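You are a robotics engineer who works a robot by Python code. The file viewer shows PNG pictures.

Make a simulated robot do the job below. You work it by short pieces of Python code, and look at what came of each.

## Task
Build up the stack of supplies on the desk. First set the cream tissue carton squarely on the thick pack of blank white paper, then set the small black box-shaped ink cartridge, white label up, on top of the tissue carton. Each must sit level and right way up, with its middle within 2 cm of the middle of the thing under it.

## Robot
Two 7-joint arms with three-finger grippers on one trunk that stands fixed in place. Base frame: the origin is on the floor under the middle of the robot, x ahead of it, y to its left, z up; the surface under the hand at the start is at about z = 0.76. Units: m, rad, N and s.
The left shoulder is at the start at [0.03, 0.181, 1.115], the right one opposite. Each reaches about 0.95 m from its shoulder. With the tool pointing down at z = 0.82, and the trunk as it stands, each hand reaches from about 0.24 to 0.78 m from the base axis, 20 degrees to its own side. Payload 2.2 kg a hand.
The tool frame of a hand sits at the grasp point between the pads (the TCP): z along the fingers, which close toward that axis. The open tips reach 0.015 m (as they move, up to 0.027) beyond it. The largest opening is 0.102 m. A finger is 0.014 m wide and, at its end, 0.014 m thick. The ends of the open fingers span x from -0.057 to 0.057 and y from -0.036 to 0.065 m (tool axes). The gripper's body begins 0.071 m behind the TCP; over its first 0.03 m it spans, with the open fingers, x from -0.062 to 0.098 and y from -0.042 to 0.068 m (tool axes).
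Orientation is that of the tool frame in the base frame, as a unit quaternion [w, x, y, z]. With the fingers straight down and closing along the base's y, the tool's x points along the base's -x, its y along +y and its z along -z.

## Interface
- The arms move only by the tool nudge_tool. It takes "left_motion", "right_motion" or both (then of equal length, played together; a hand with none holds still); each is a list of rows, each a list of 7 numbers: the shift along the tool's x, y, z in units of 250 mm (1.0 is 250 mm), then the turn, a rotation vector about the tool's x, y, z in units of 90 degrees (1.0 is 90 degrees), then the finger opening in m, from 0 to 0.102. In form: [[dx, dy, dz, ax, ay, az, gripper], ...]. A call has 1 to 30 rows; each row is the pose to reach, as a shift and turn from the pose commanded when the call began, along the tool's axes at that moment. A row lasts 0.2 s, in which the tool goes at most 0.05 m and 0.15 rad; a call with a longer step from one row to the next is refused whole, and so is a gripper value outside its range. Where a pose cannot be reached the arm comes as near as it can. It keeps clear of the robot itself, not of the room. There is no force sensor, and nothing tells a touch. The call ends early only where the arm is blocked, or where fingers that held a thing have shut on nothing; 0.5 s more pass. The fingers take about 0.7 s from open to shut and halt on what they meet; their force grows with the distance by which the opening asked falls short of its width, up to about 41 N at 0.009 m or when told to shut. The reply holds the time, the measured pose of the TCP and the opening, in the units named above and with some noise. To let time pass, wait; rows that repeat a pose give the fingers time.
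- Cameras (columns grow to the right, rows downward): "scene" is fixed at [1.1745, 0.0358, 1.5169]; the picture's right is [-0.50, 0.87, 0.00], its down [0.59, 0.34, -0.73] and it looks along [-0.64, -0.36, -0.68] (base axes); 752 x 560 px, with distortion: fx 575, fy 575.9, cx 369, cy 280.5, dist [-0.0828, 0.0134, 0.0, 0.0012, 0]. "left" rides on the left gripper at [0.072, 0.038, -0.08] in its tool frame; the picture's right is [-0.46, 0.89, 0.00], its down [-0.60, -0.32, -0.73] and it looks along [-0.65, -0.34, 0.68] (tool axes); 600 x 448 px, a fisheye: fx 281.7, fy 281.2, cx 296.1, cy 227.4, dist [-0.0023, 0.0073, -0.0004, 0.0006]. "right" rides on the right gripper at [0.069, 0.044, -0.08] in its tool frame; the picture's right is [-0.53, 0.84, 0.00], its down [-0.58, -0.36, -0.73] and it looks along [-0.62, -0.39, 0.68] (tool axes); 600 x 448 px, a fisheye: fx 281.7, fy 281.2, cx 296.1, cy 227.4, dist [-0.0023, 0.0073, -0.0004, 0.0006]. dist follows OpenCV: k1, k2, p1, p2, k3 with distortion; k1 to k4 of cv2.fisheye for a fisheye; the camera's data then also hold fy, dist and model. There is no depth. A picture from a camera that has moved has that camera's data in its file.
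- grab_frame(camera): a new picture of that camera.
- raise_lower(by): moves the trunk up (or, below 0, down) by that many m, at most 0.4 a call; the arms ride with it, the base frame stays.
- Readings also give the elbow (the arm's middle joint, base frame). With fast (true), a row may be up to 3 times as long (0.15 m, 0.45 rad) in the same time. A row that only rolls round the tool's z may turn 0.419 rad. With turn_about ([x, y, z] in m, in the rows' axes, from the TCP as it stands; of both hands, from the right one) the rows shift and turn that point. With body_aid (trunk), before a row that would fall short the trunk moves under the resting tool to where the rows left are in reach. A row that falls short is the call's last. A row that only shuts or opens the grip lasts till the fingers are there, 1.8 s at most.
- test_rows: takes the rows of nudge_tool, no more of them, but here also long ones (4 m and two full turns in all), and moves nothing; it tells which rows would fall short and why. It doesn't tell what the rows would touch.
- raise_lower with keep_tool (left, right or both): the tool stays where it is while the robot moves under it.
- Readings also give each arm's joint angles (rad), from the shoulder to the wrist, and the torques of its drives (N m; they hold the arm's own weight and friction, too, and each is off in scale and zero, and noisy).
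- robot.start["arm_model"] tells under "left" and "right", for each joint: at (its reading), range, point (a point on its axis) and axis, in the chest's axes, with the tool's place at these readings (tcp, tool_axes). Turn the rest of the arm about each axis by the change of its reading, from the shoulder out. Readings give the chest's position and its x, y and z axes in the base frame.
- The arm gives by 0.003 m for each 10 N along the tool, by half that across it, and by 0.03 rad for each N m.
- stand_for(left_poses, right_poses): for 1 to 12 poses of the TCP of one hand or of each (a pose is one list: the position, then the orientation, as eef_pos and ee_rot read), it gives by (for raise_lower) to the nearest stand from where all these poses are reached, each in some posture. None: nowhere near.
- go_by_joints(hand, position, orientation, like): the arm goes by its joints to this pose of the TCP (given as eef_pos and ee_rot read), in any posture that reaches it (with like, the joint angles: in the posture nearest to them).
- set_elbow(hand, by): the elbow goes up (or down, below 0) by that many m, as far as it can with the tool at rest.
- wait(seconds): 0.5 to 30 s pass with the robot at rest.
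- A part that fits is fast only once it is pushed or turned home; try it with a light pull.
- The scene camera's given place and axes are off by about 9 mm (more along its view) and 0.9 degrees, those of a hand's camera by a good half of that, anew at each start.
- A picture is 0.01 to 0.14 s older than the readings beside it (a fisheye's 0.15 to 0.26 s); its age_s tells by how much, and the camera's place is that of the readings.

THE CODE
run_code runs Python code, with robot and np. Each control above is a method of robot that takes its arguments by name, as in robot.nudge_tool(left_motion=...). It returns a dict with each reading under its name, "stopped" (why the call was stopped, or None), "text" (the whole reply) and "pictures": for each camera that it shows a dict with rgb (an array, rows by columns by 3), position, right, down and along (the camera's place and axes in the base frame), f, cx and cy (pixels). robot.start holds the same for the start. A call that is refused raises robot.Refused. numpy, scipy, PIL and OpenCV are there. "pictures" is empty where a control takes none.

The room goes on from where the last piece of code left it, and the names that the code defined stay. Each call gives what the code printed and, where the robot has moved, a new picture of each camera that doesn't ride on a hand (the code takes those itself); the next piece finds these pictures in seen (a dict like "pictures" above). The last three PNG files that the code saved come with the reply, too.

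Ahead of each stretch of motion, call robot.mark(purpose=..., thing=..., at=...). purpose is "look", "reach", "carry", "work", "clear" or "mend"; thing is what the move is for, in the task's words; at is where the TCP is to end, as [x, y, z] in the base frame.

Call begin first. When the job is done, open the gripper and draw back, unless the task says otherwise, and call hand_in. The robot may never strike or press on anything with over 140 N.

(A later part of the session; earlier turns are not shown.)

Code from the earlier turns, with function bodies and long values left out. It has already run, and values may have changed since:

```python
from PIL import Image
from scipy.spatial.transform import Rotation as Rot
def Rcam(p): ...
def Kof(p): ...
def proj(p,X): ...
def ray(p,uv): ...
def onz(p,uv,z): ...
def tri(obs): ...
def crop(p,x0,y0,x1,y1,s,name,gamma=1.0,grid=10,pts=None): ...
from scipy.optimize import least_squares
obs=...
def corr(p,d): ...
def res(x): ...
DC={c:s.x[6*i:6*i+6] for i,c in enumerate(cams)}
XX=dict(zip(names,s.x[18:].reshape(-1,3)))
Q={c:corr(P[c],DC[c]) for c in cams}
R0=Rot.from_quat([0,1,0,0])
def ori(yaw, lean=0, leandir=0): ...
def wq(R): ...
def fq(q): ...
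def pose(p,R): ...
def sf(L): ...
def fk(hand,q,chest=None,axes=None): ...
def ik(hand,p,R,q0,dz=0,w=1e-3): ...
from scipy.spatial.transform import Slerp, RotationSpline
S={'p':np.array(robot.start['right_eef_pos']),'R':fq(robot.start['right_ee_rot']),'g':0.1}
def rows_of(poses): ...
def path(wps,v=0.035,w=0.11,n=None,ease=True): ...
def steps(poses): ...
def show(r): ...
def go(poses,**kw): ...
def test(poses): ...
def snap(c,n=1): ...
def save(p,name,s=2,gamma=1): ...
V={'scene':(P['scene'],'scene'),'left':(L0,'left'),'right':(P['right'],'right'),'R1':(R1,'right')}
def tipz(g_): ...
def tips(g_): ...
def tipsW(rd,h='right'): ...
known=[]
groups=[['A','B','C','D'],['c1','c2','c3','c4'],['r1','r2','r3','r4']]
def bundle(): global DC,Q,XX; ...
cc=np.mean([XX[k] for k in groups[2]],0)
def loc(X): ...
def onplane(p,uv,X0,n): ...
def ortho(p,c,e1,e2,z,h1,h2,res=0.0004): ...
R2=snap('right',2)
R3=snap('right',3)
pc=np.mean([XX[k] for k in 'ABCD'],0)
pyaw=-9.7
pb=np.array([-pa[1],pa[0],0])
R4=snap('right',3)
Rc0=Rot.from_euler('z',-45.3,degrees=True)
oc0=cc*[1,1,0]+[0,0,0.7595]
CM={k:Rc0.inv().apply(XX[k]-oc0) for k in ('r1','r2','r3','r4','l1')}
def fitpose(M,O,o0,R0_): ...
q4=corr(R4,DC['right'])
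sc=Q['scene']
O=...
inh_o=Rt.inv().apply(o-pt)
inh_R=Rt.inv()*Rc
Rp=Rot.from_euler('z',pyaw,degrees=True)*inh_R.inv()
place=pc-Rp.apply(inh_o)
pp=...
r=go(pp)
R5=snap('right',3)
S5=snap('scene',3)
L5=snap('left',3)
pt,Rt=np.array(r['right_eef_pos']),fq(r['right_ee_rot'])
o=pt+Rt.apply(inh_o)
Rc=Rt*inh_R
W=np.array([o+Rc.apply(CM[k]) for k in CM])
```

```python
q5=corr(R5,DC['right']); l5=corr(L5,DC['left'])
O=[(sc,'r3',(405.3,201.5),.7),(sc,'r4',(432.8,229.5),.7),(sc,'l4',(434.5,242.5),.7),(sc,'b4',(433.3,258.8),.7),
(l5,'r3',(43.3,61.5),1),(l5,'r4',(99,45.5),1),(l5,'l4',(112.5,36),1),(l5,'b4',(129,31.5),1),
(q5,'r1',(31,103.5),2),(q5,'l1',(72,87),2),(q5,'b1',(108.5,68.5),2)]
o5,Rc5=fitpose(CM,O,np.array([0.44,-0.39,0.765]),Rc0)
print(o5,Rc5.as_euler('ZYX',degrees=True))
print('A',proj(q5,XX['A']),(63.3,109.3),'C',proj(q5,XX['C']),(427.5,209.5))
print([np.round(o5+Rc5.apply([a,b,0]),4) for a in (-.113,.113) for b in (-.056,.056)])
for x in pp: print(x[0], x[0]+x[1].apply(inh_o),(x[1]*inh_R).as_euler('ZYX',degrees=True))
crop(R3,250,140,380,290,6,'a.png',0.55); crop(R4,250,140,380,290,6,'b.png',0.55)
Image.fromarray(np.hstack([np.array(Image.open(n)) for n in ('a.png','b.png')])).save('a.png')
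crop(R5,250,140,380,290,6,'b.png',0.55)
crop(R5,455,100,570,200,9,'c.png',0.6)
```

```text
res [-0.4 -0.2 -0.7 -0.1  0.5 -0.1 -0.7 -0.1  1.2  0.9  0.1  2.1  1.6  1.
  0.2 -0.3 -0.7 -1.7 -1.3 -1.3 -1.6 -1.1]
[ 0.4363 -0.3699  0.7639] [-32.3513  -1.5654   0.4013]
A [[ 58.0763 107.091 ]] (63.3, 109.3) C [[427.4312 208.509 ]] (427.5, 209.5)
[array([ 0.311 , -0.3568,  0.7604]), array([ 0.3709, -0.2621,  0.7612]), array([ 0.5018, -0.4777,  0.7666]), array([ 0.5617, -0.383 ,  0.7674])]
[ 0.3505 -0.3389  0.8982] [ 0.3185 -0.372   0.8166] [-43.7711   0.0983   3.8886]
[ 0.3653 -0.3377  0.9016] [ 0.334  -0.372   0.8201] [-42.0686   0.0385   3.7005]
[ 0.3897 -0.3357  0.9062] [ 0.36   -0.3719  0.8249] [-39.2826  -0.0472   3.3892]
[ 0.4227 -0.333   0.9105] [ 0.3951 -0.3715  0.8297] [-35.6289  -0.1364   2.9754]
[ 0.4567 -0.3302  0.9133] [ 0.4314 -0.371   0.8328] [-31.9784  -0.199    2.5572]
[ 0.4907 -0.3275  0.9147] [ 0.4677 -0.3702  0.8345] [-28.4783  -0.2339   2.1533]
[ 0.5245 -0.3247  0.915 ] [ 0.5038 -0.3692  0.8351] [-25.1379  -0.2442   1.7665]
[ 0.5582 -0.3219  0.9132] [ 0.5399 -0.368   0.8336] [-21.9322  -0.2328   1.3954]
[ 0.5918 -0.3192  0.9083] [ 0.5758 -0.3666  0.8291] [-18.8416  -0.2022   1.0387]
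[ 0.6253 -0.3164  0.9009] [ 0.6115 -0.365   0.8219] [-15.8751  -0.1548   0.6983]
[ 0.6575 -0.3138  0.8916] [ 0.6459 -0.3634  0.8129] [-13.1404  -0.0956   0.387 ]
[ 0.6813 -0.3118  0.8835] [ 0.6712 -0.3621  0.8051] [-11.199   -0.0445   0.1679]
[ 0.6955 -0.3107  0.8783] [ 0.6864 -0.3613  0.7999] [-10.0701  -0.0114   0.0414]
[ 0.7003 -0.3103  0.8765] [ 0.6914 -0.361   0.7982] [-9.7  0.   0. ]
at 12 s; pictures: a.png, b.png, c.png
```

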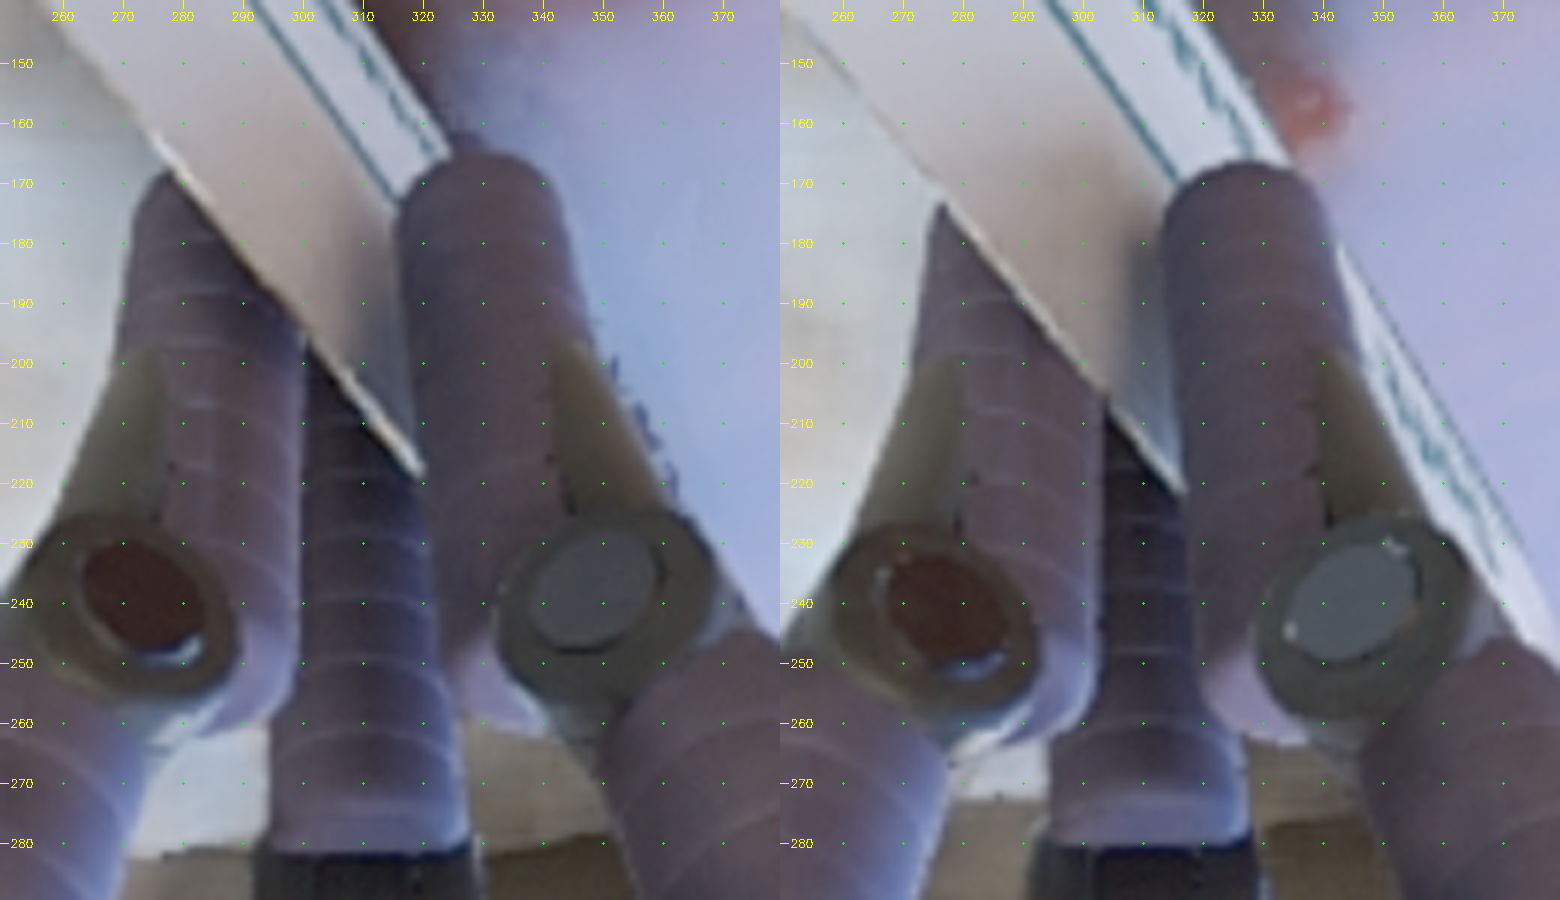

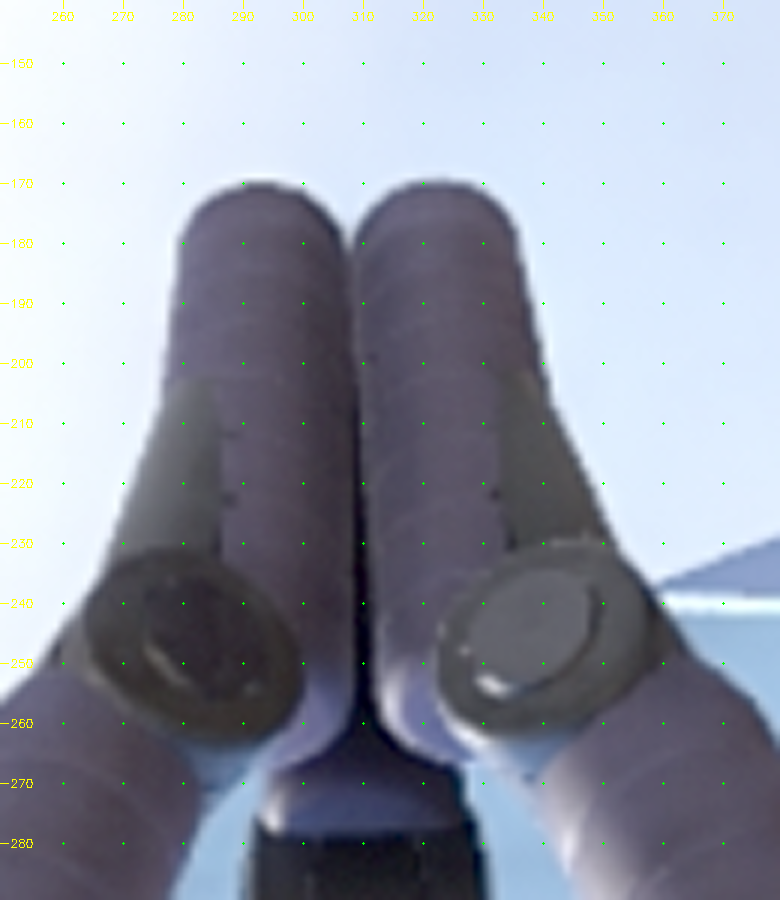

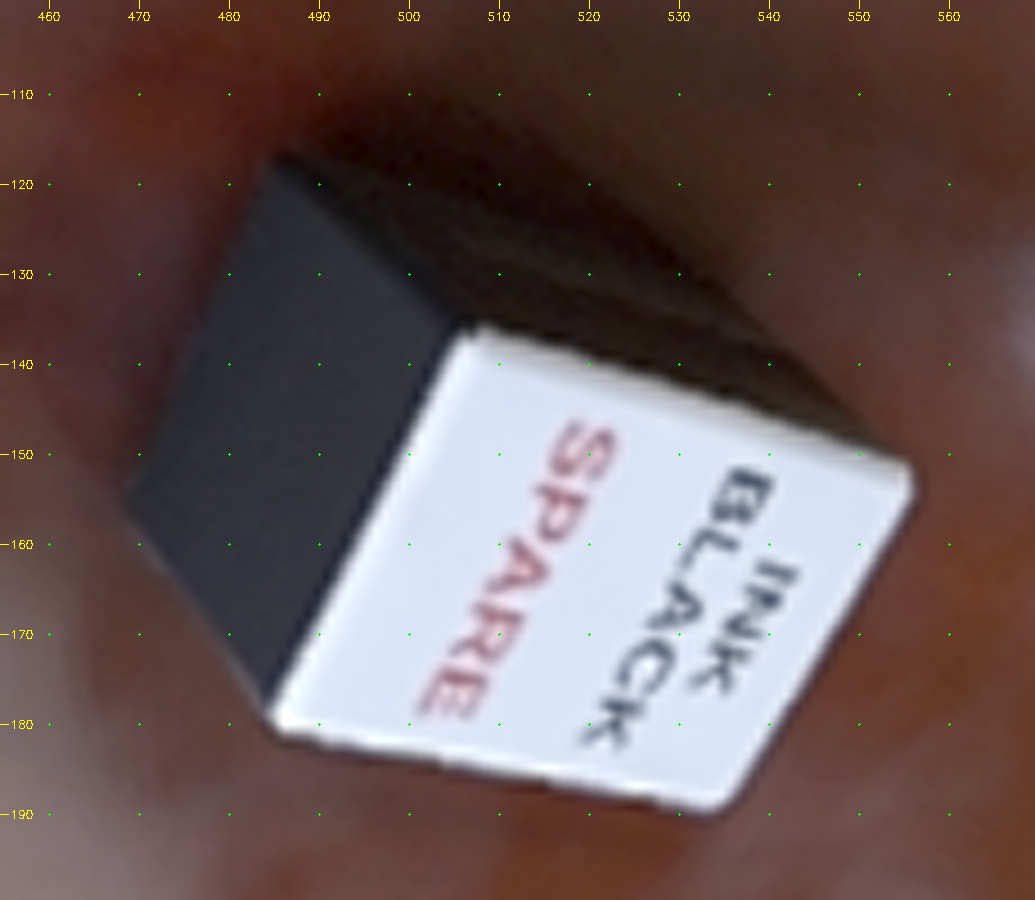

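```python
V.update({'R2':(R2,'right'),'R4':(R4,'right'),'R5':(R5,'right')})
h=lambda x,y:((x-.5)/2,(y-.5)/2)
obs['A'].update(R2=h(902,518),R4=h(857,470),R5=(63.3,109.3))
obs['B'].update(R2=h(1139,215),R4=h(1086,181))
obs['D'].update(R2=h(1069,558),R4=h(1043,537))
obs['C'].update(R5=h(855,419))
obs['r1'].update(R2=h(760,579)); obs['r2'].update(R2=h(538,672)); obs['r3'].update(R2=h(58,334)); obs['r4'].update(R2=h(293,8))
obs['c1'].update(R5=(484,181)); obs['c2'].update(R5=(506,135.3)); obs['c3'].update(R5=(557,151.5)); obs['c4'].update(R5=(535,190.3))
obs['c1b']={'R5':(468,155),'right':(542.3,189)}
obs['c2b']={'R5':(485,116),'right':(554,175.7),'left':(312.5,204.5)}
obs['b1'].pop('R1')
for X,uv in zip(tipsW({**r,'right_gripper_width':0.002})[[0,2]],[(321.5,330),(312.7,328.8)]): known.append(('scene',X,uv,1.0))
for X,uv in zip(tipsW({**r,'right_gripper_width':0.002})[[0,1]],[(322,181),(293.5,181.5)]): known.append(('R5',X,uv,2.0))
bundle()
sc=Q['scene']; q5=Q['R5']; l5=corr(L5,DC['left'])
O=[(sc,'r3',(405.3,201.5),.7),(sc,'r4',(432.8,229.5),.7),(sc,'l4',(434.5,242.5),.7),(sc,'b4',(433.3,258.8),.7),
(l5,'r3',(43.3,61.5),1),(l5,'r4',(99,45.5),1),(l5,'l4',(112.5,36),1),(l5,'b4',(129,31.5),1),
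(q5,'r1',(31,103.5),2),(q5,'l1',(72,87),2),(q5,'b1',(108.5,68.5),2)]
o5,Rc5=fitpose(CM,O,np.array([0.44,-0.39,0.765]),Rc0)
print(o5,Rc5.as_euler('ZYX',degrees=True))
print(np.mean([XX[k] for k in 'ABCD'],0),np.mean([XX[k] for k in groups[1]],0))
```

```text
28.494919666018212 {'scene': array([ 0.0083,  0.0045, -0.0042,  0.0129, -0.0044,  0.0052]), 'left': array([-0.0005,  0.0006,  0.0077,  0.0005, -0.0001, -0.0068]), 'right': array([-0.0037, -0.0018, -0.0068,  0.0009,  0.005 ,  0.0058])}
A [ 0.5364 -0.4446  0.7703] {'scene': [-0.3, 0.6], 'right': [0.0, 0.4], 'R1': [0.8, 0.2], 'R2': [-0.0, 0.4], 'R4': [-0.5, -0.9], 'R5': [-0.5, -0.2]}
B [ 0.5728 -0.2307  0.7706] {'scene': [-0.1, -0.2], 'left': [-0.1, 0.6], 'right': [0.1, 0.1], 'R1': [-0.0, 0.3], 'R2': [-0.1, -0.7], 'R4': [-0.1, -0.1]}
C [ 0.8482 -0.2784  0.7708] {'scene': [-0.1, 0.2], 'left': [-0.4, -0.2], 'right': [-0.0, -0.4], 'R1': [-0.2, 0.0], 'R5': [0.2, 0.1]}
D [ 0.8128 -0.4916  0.7705] {'left': [0.1, -0.3], 'right': [0.1, 0.1], 'R1': [0.2, -0.3], 'R2': [0.1, 0.2], 'R4': [-0.2, 0.3]}
c1 [ 0.8232 -0.2192  0.7959] {'scene': [0.2, 0.2], 'left': [-0.0, 0.1], 'right': [-0.2, 0.2], 'R5': [-0.2, -0.1]}
c2 [ 0.7914 -0.1874  0.7953] {'scene': [-0.4, -0.1], 'left': [-0.1, -0.0], 'right': [0.6, 0.4], 'R5': [0.0, -0.2]}
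c3 [ 0.8414 -0.1381  0.7952] {'scene': [-0.0, -0.3], 'left': [0.4, 0.2], 'right': [0.2, -0.4], 'R5': [-0.0, 0.2]}
c4 [ 0.8736 -0.1695  0.7959] {'scene': [0.0, 0.2], 'left': [-0.1, 0.0], 'right': [-0.3, -0.1], 'R5': [0.0, -0.1]}
r1 [ 0.4006 -0.4136  0.8338] {'scene': [0.2, 0.0], 'left': [0.4, -0.9], 'right': [-0.0, 0.5], 'R1': [-0.1, -0.0], 'R2': [0.0, 0.4]}
r2 [ 0.3291 -0.4869  0.8338] {'scene': [-0.5, -1.8], 'left': [0.1, 0.2], 'R1': [-0.3, -0.5], 'R2': [0.4, -0.3]}
l1 [ 0.4073 -0.4144  0.8017] {'scene': [-0.1, -0.2], 'left': [0.2, -0.1]}
b1 [ 0.4078 -0.4156  0.7592] {'scene': [-0.0, -0.1], 'left': [0.1, -0.0]}
r3 [ 0.1775 -0.3337  0.8337] {'scene': [0.3, -0.4], 'R1': [0.1, -0.1], 'R2': [0.0, 0.1]}
r4 [ 0.2511 -0.2615  0.8338] {'scene': [-0.1, -0.5], 'R1': [-0.6, -0.1], 'R2': [0.4, -0.0]}
Bb [ 0.5729 -0.2306  0.7594] {'scene': [0.1, -0.0], 'R1': [-0.0, 0.0], 'right': [-0.0, 0.1]}
c1b [ 0.8237 -0.2168  0.7583] {'R5': [-0.0, -0.2], 'right': [-0.1, 0.4]}
c2b [ 0.792  -0.188   0.7619] {'R5': [0.0, 0.2], 'right': [0.2, -0.3], 'left': [-0.1, -0.2]}
[('scene', [0.0, -0.9]), ('scene', [-0.1, 0.9]), ('scene', [0.9, 0.3]), ('scene', [-0.3, -0.3]), ('scene', [-0.3, 0.5]), ('scene', [0.6, 0.0]), ('scene', [-0.3, 0.1]), ('scene', [-0.3, 0.3]), ('scene', [0.9, 0.3]), ('R1', [-3.3, 0.5]), ('R1', [2.4, 0.9]), ('R1', [-0.4, -0.8]), ('scene', [0.7, -0.3]), ('scene', [0.7, -0.2]), ('R5', [0.6, 0.6]), ('R5', [0.1, 0.8])]
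res [-0.1 -0.2 -0.2 -0.3  0.7 -0.2 -0.9 -0.2  1.2  0.3 -0.3  1.2  1.2  0.5
 -0.2 -0.4 -0.1 -1.2 -0.7 -0.5 -0.8 -0.1]
[ 0.4358 -0.3701  0.7644] [-32.2324  -2.4123   0.5199]
[ 0.6925 -0.3613  0.7706] [ 0.8324 -0.1786  0.7956]
at 12 s; pictures: none, as the robot has not moved
```

```python
pc=np.mean([XX[k] for k in 'ABCD'],0)
Rg2=Rc5*R0; g2=o5+Rc5.apply([0,0.0515,0.0755]); up=Rc5.apply([0,0,1]); print(g2)
robot.mark(purpose='mend',thing='cream tissue carton',at=g2.tolist())
pp=path([(g2+0.058*up+[0.03,0,0],Rg2,0.05),(g2+0.04*up,Rg2,0.05),(g2,Rg2,0.04)],n=13)
t=test(pp)
for x in pp: print(x[0],round(x[2],3))
if 'every row' in t['text']:
    r=go(pp)
R6=snap('right',3); S6=snap('scene',3)
save(R6,'a.png',2,0.8)
crop(S6,290,130,460,310,6,'b.png',0.9)
```

```text
[ 0.4602 -0.3254  0.8403]
(13, np.float64(0.031023883502828115), 0.0800400178789714)
every row is in reach
[ 0.6952 -0.3108  0.8779] 0.002
[ 0.6802 -0.3124  0.8816] 0.008
[ 0.6558 -0.3147  0.8868] 0.016
[ 0.6253 -0.3174  0.8917] 0.026
[ 0.5955 -0.3198  0.895 ] 0.035
[ 0.5665 -0.3217  0.8969] 0.042
[ 0.5384 -0.3231  0.8979] 0.046
[ 0.511  -0.3241  0.8982] 0.049
[ 0.4838 -0.3246  0.8979] 0.05
[ 0.4586 -0.3248  0.8809] 0.05
[ 0.4588 -0.3251  0.8613] 0.046
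[ 0.4597 -0.3254  0.8459] 0.042
[ 0.4602 -0.3254  0.8403] 0.04
t 15.2 stopped None pos [ 0.4577 -0.3252  0.8401] err [-0.0025  0.0002 -0.0002] roterr [ 0.0024  0.0045 -0.0033] g 0.038
 q [0.335, 0.223, 0.677, 1.628, -0.668, 0.548, 0.787] tau [-4.04, -23.11, -9.96, -4.17, 0.0, 0.01, -0.05] chest [0.0041, -0.0024, 1.1129]
at 15 s; pictures: scene, a.png, b.png
```

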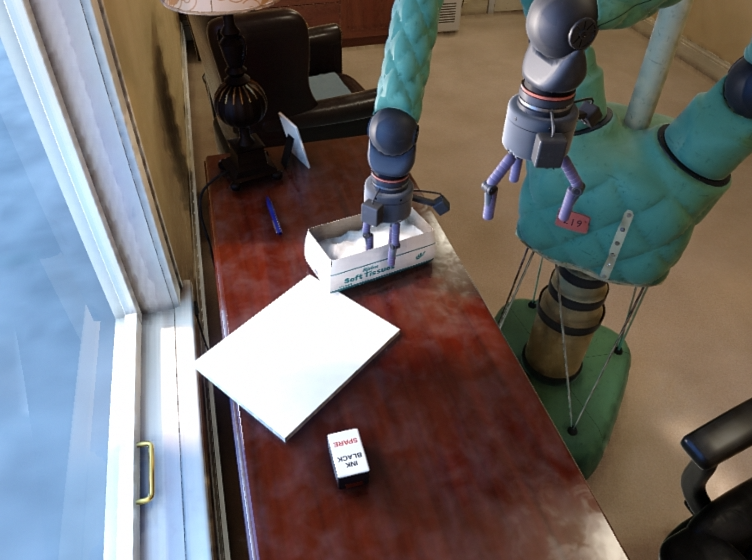

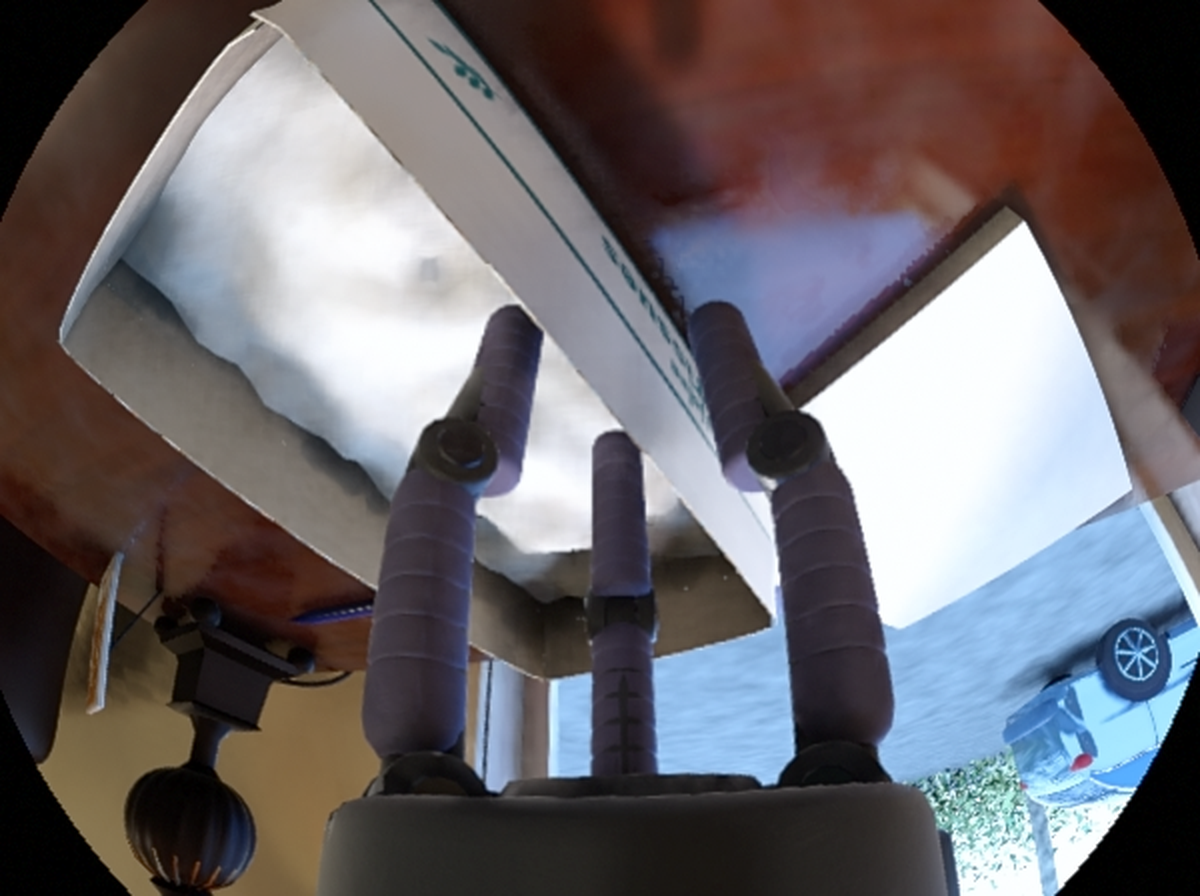

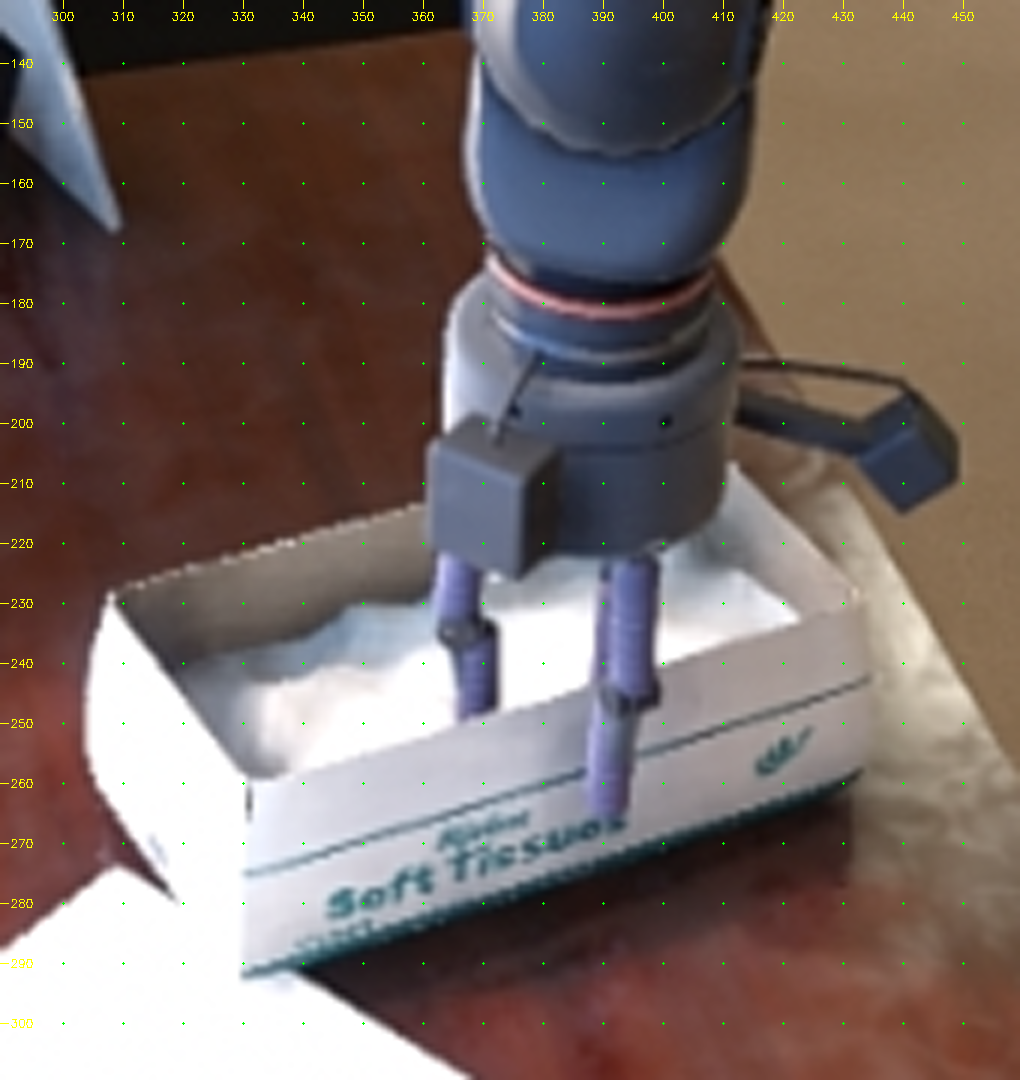

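```python
g2b=g2+[0.0015,0,0]
r=go([(g2b,Rg2,w_) for w_ in (0.026,0.014,0.0)])
R7=snap('right',2)
robot.mark(purpose='carry',thing='cream tissue carton',at=(pc+0.0515*pb+[0,0,0.0755]).tolist())
pp=path([(np.array([g2[0]+0.004,g2[1],pc[2]+0.0755+0.014]),ori(-32),0.0)],n=3)
r=go(pp)
R8=snap('right',3); S8=snap('scene',3); L8=snap('left',2)
Image.fromarray(np.hstack([R7['rgb'],R8['rgb']])).save('a.png')
crop(S8,290,130,460,310,6,'b.png',0.9)
```

```text
t 16.5 stopped None pos [ 0.4594 -0.3253  0.8396] err [-0.0023  0.0001 -0.0007] roterr [-0.0001  0.0031 -0.0033] g 0.0053
 q [0.335, 0.225, 0.679, 1.625, -0.672, 0.546, 0.792] tau [-4.07, -25.04, -10.69, -3.74, 0.18, 0.07, -0.13] chest [0.0042, -0.0024, 1.1128]
t 17.5 stopped None pos [ 0.4628 -0.3256  0.8595] err [-0.0014 -0.0002 -0.0006] roterr [ 0.0038 -0.0011  0.0016] g 0.0053
 q [0.319, 0.23, 0.625, 1.621, -0.579, 0.63, 0.703] tau [-4.23, -24.29, -11.08, -4.51, 0.16, 0.2, -0.1] chest [0.0043, -0.0025, 1.1128]
at 18 s; pictures: scene, a.png, b.png
```

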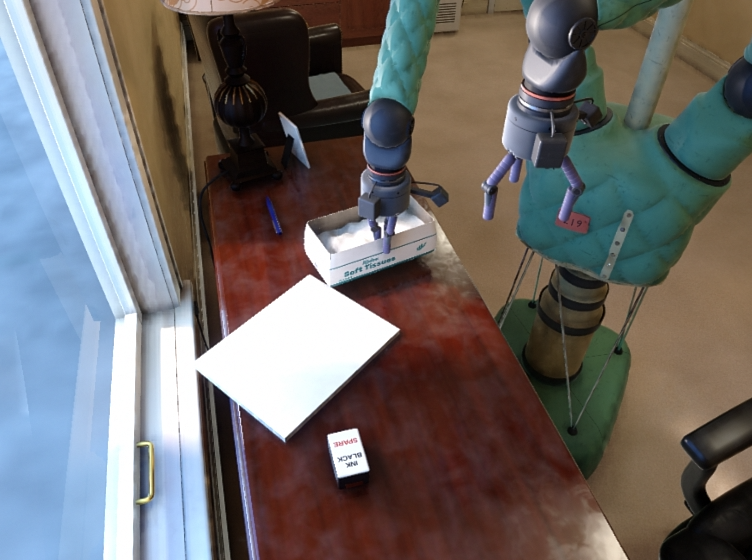

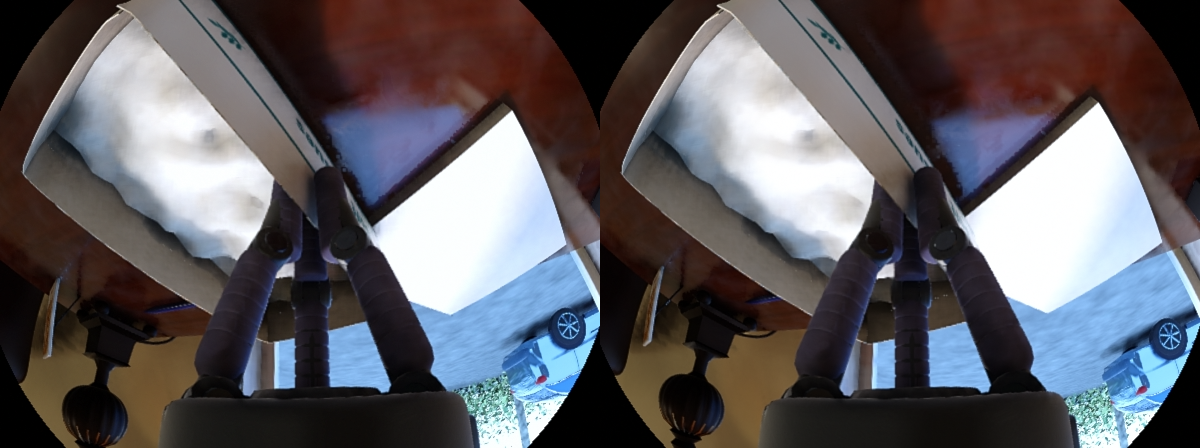

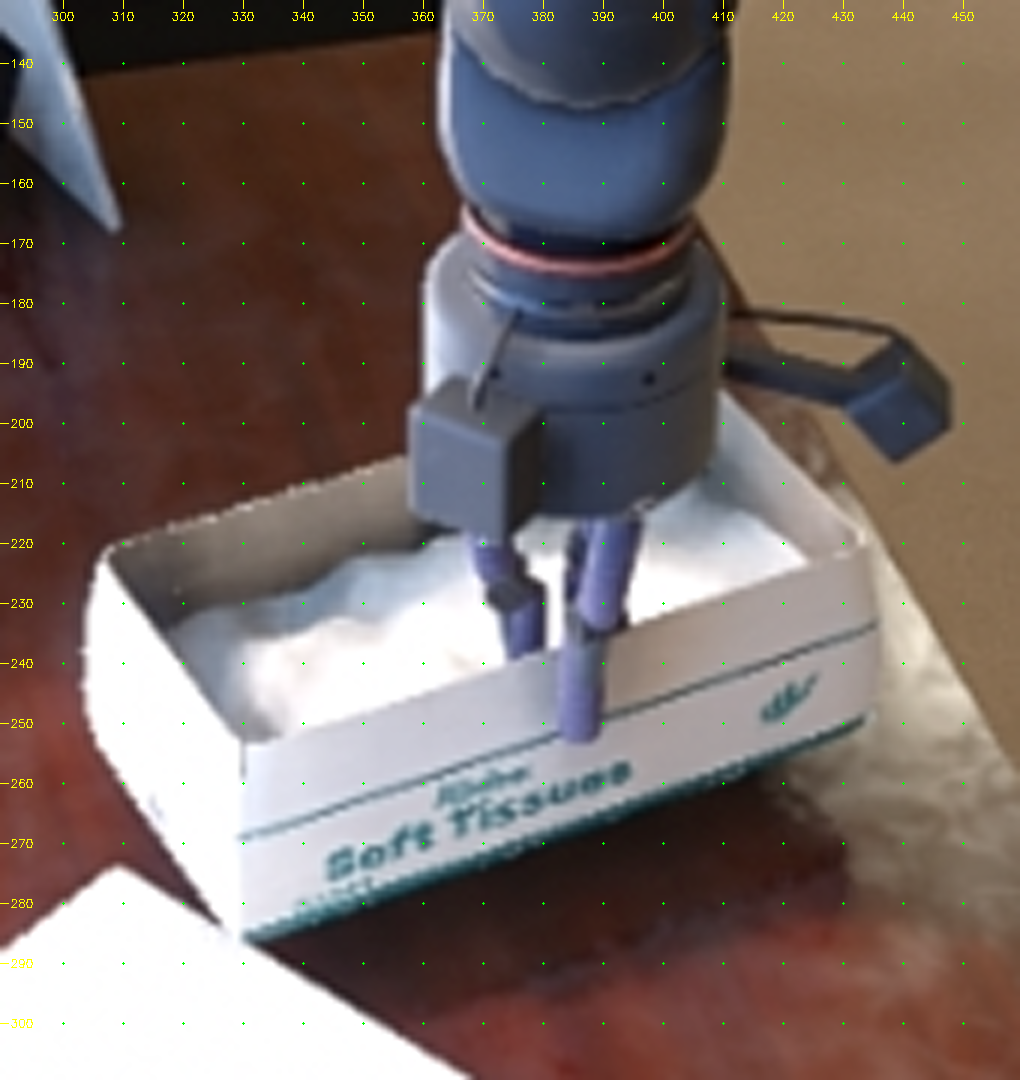

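```python
q8=corr(R8,DC['right'])
O=[(sc,'r1',(330,253.3),.7),(sc,'r2',(307.5,220),1),(sc,'r4',(433.5,220),.7),(sc,'l1',(329,269),.7),(sc,'b1',(329,286.8),.7),(sc,'l4',(435.7,233.5),.7),(sc,'b4',(434.3,250.2),.7),(q8,'r4',(118,5),2),(q8,'r3',(21,172),2)]
o,Rc=fitpose(CM,O,o5+[0,0,0.02],Rc5); print(o,Rc.as_euler('ZYX',degrees=True))
pt,Rt=np.array(r['right_eef_pos']),fq(r['right_ee_rot'])
inh_o=Rt.inv().apply(o-pt); inh_R=Rt.inv()*Rc
Rp=Rot.from_euler('z',pyaw,degrees=True)*inh_R.inv(); place=pc-Rp.apply(inh_o)
print(place,Rp.as_matrix())
pp=path([(place+[0,0,0.011],Rp,0.0)],n=13)
t=test(pp)
if 'every row' in t['text'] and abs(place[2]-0.846)<0.003:
    robot.mark(purpose='carry',thing='cream tissue carton',at=place.tolist())
    r=go(pp)
    R9=snap('right',3); S9=snap('scene',3); L9=snap('left',3)
    pt,Rt=np.array(r['right_eef_pos']),fq(r['right_ee_rot'])
    o=pt+Rt.apply(inh_o); Rc=Rt*inh_R; print(o,Rc.as_euler('ZYX',degrees=True))
    W=np.array([o+Rc.apply(CM[k]) for k in CM]+[XX[k] for k in 'ABCD'])
    save(R9,'a.png',2,0.8)
    crop(S9,185,200,410,450,5,'b.png',1.3,pts=proj(sc,W))
    crop(L9,90,110,330,290,5,'c.png',0.9,pts=proj(corr(L9,DC['left']),W))
```

```text
res [ 0.8 -0.2 -0.6  0.8  0.7  0.7  0.4 -0.3  0.4 -0.8  1.2  0.1  0.3 -0.5
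  1.1  1.8 -0.6 -0.1]
[ 0.4344 -0.3693  0.7857] [-32.7656  -0.7079  -0.8812]
[ 0.7023 -0.3113  0.8452] [[-0.9881  0.1537 -0.0101]
 [ 0.1535  0.9879  0.0212]
 [ 0.0132  0.0194 -0.9997]]
(13, np.float64(0.02446264907175794), 0.041533826485229734)
every row is in reach
t 20.7 stopped None pos [ 0.7019 -0.3112  0.8569] err [-0.0004  0.0001  0.0007] roterr [-0.      0.0043 -0.0019] g 0.0053
 q [0.197, 1.047, 0.178, 0.742, -0.36, 1.143, 0.105] tau [-9.02, -38.43, -14.25, -8.03, 0.2, 0.18, -0.09] chest [0.0042, -0.0024, 1.1133]
[ 0.6917 -0.3612  0.7823] [-9.8079  0.245  -0.0448]
at 21 s; pictures: scene, a.png, b.png, c.png
```

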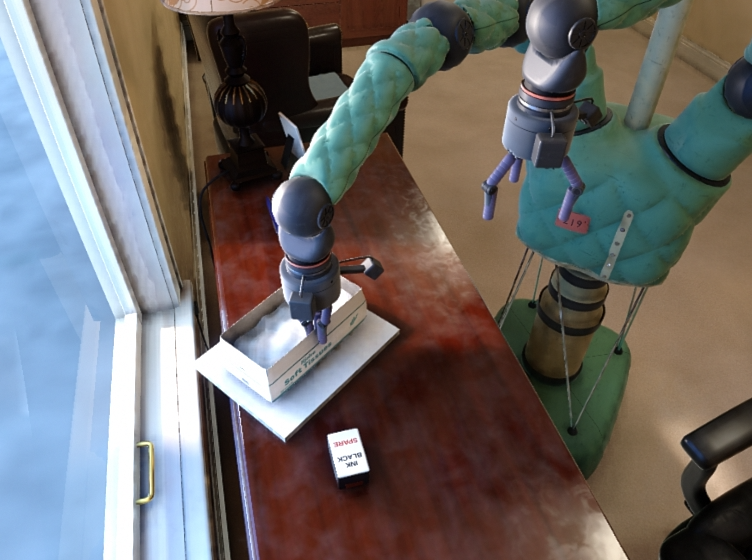

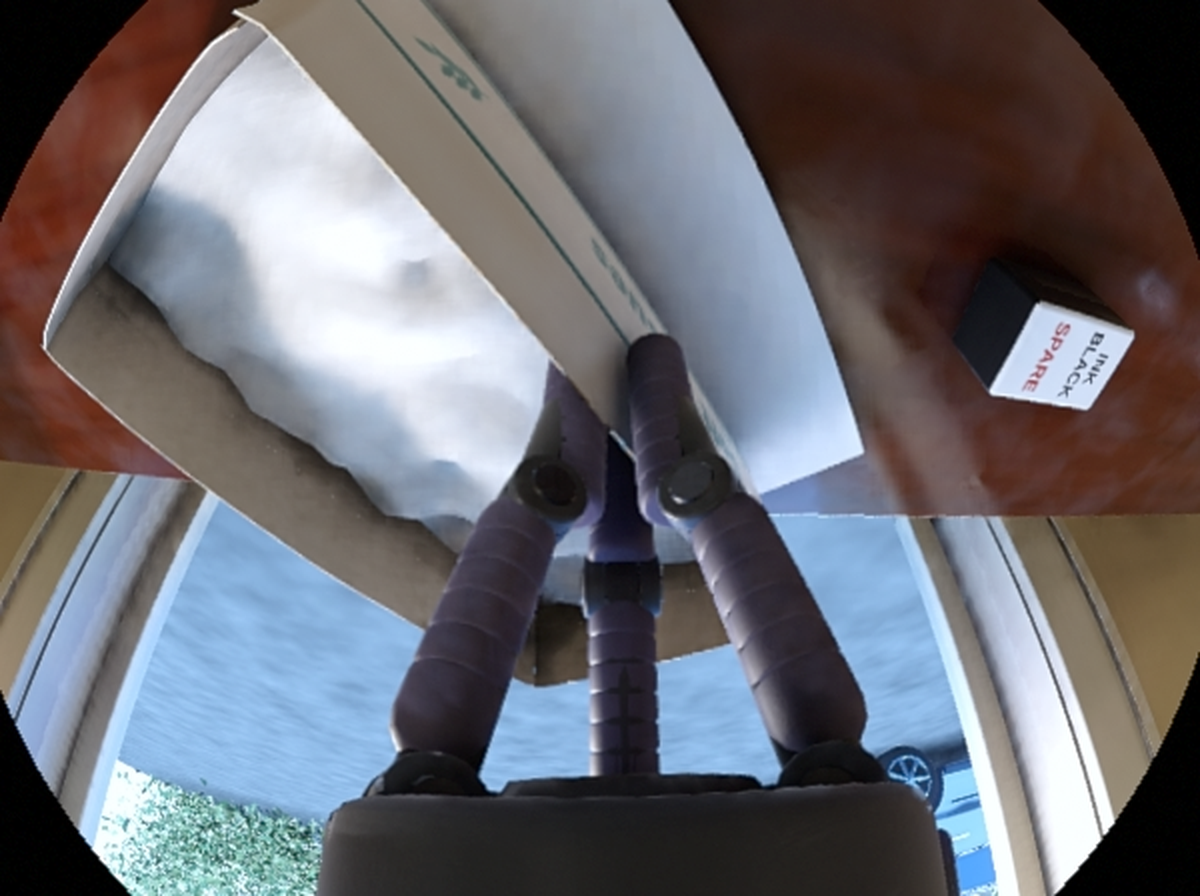

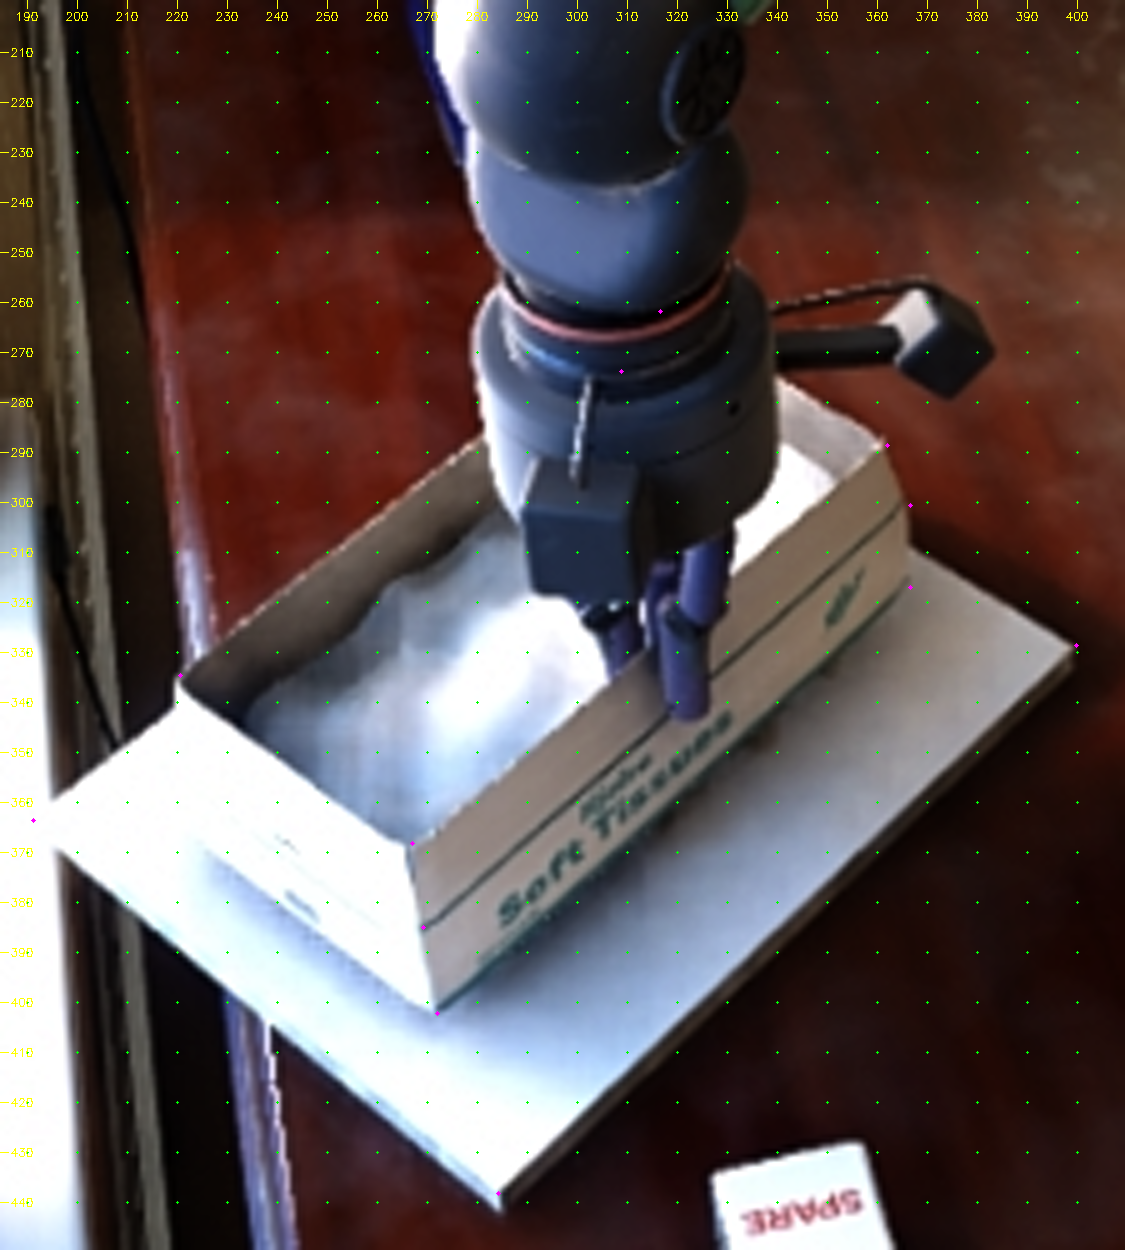

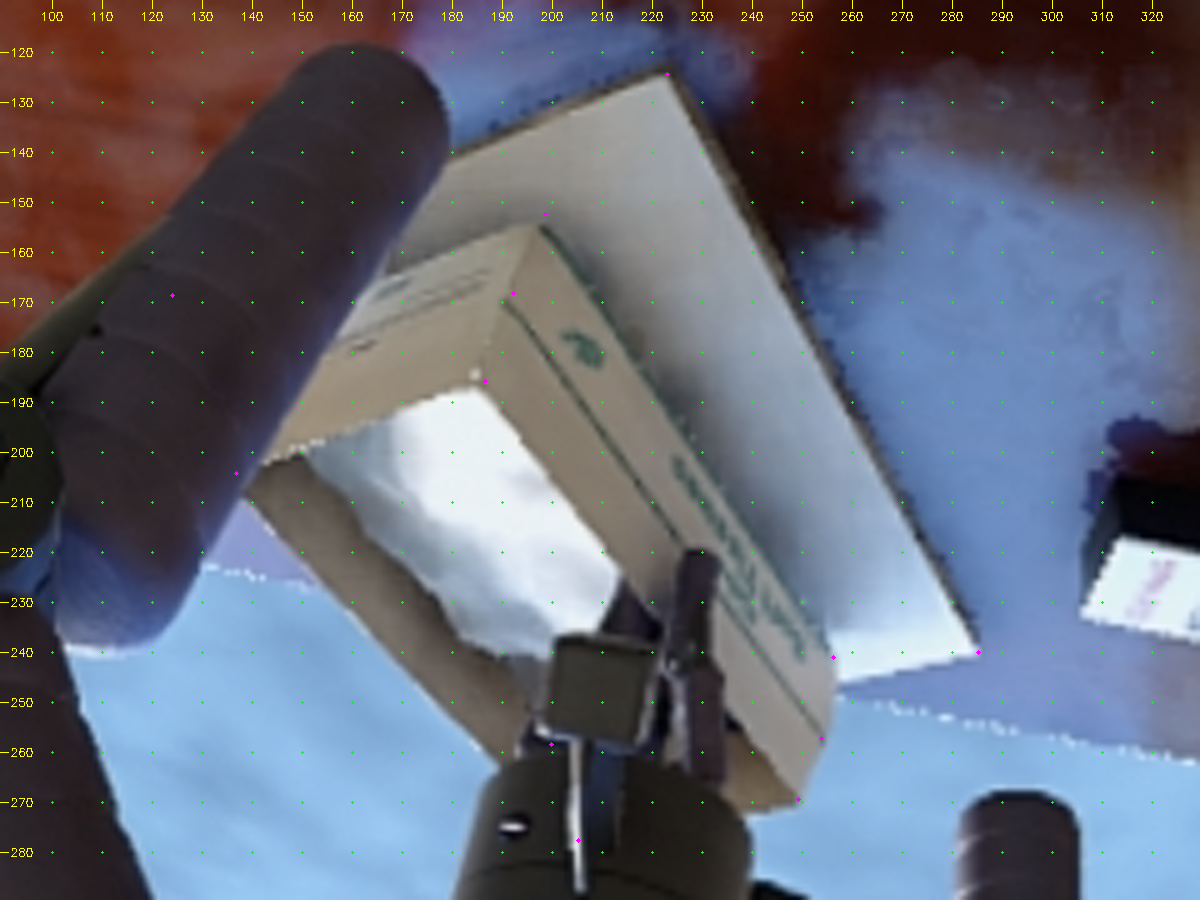

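```python
Rp2=Slerp([0,1],Rot.concatenate([Rp,ori(-9.0)]))(0.5)
pl2=place+[0,0.0005,-0.0012]
r=go(path([(pl2,Rp2,0.0)],n=4))
R10=snap('right',2); S10=snap('scene',3)
robot.mark(purpose='clear',thing='cream tissue carton',at=(pl2+[0,0,0.06]).tolist())
r=go([(pl2,Rp2,0.04)])
R11=snap('right',3); S11=snap('scene',3); L11=snap('left',3)
Image.fromarray(np.hstack([R10['rgb'],R11['rgb']])).save('a.png')
W=np.array([pc+Rot.from_euler('z',pyaw,degrees=True).apply(CM[k]) for k in CM]+[XX[k] for k in 'ABCD'])
crop(S11,185,200,410,450,5,'b.png',1.3,pts=proj(sc,W))
crop(L11,90,110,330,290,5,'c.png',0.9,pts=proj(corr(L11,DC['left']),W))
```

```text
t 22.0 stopped None pos [ 0.7022 -0.3107  0.8459] err [-0.0001  0.0001  0.0019] roterr [-0.0002  0.0002  0.0015] g 0.0053
 q [0.199, 1.047, 0.194, 0.752, -0.375, 1.108, 0.119] tau [-8.84, -39.19, -13.17, -7.02, 0.08, 0.17, -0.1] chest [0.0042, -0.0024, 1.1133]
t 22.9 stopped None pos [ 0.7025 -0.3116  0.8442] err [ 0.0002 -0.0008  0.0002] roterr [0.002  0.002  0.0015] g 0.038
 q [0.201, 1.052, 0.192, 0.749, -0.374, 1.11, 0.115] tau [-8.99, -37.45, -12.95, -7.26, 0.23, 0.08, -0.13] chest [0.0041, -0.0023, 1.1133]
at 23 s; pictures: scene, a.png, b.png, c.png
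```

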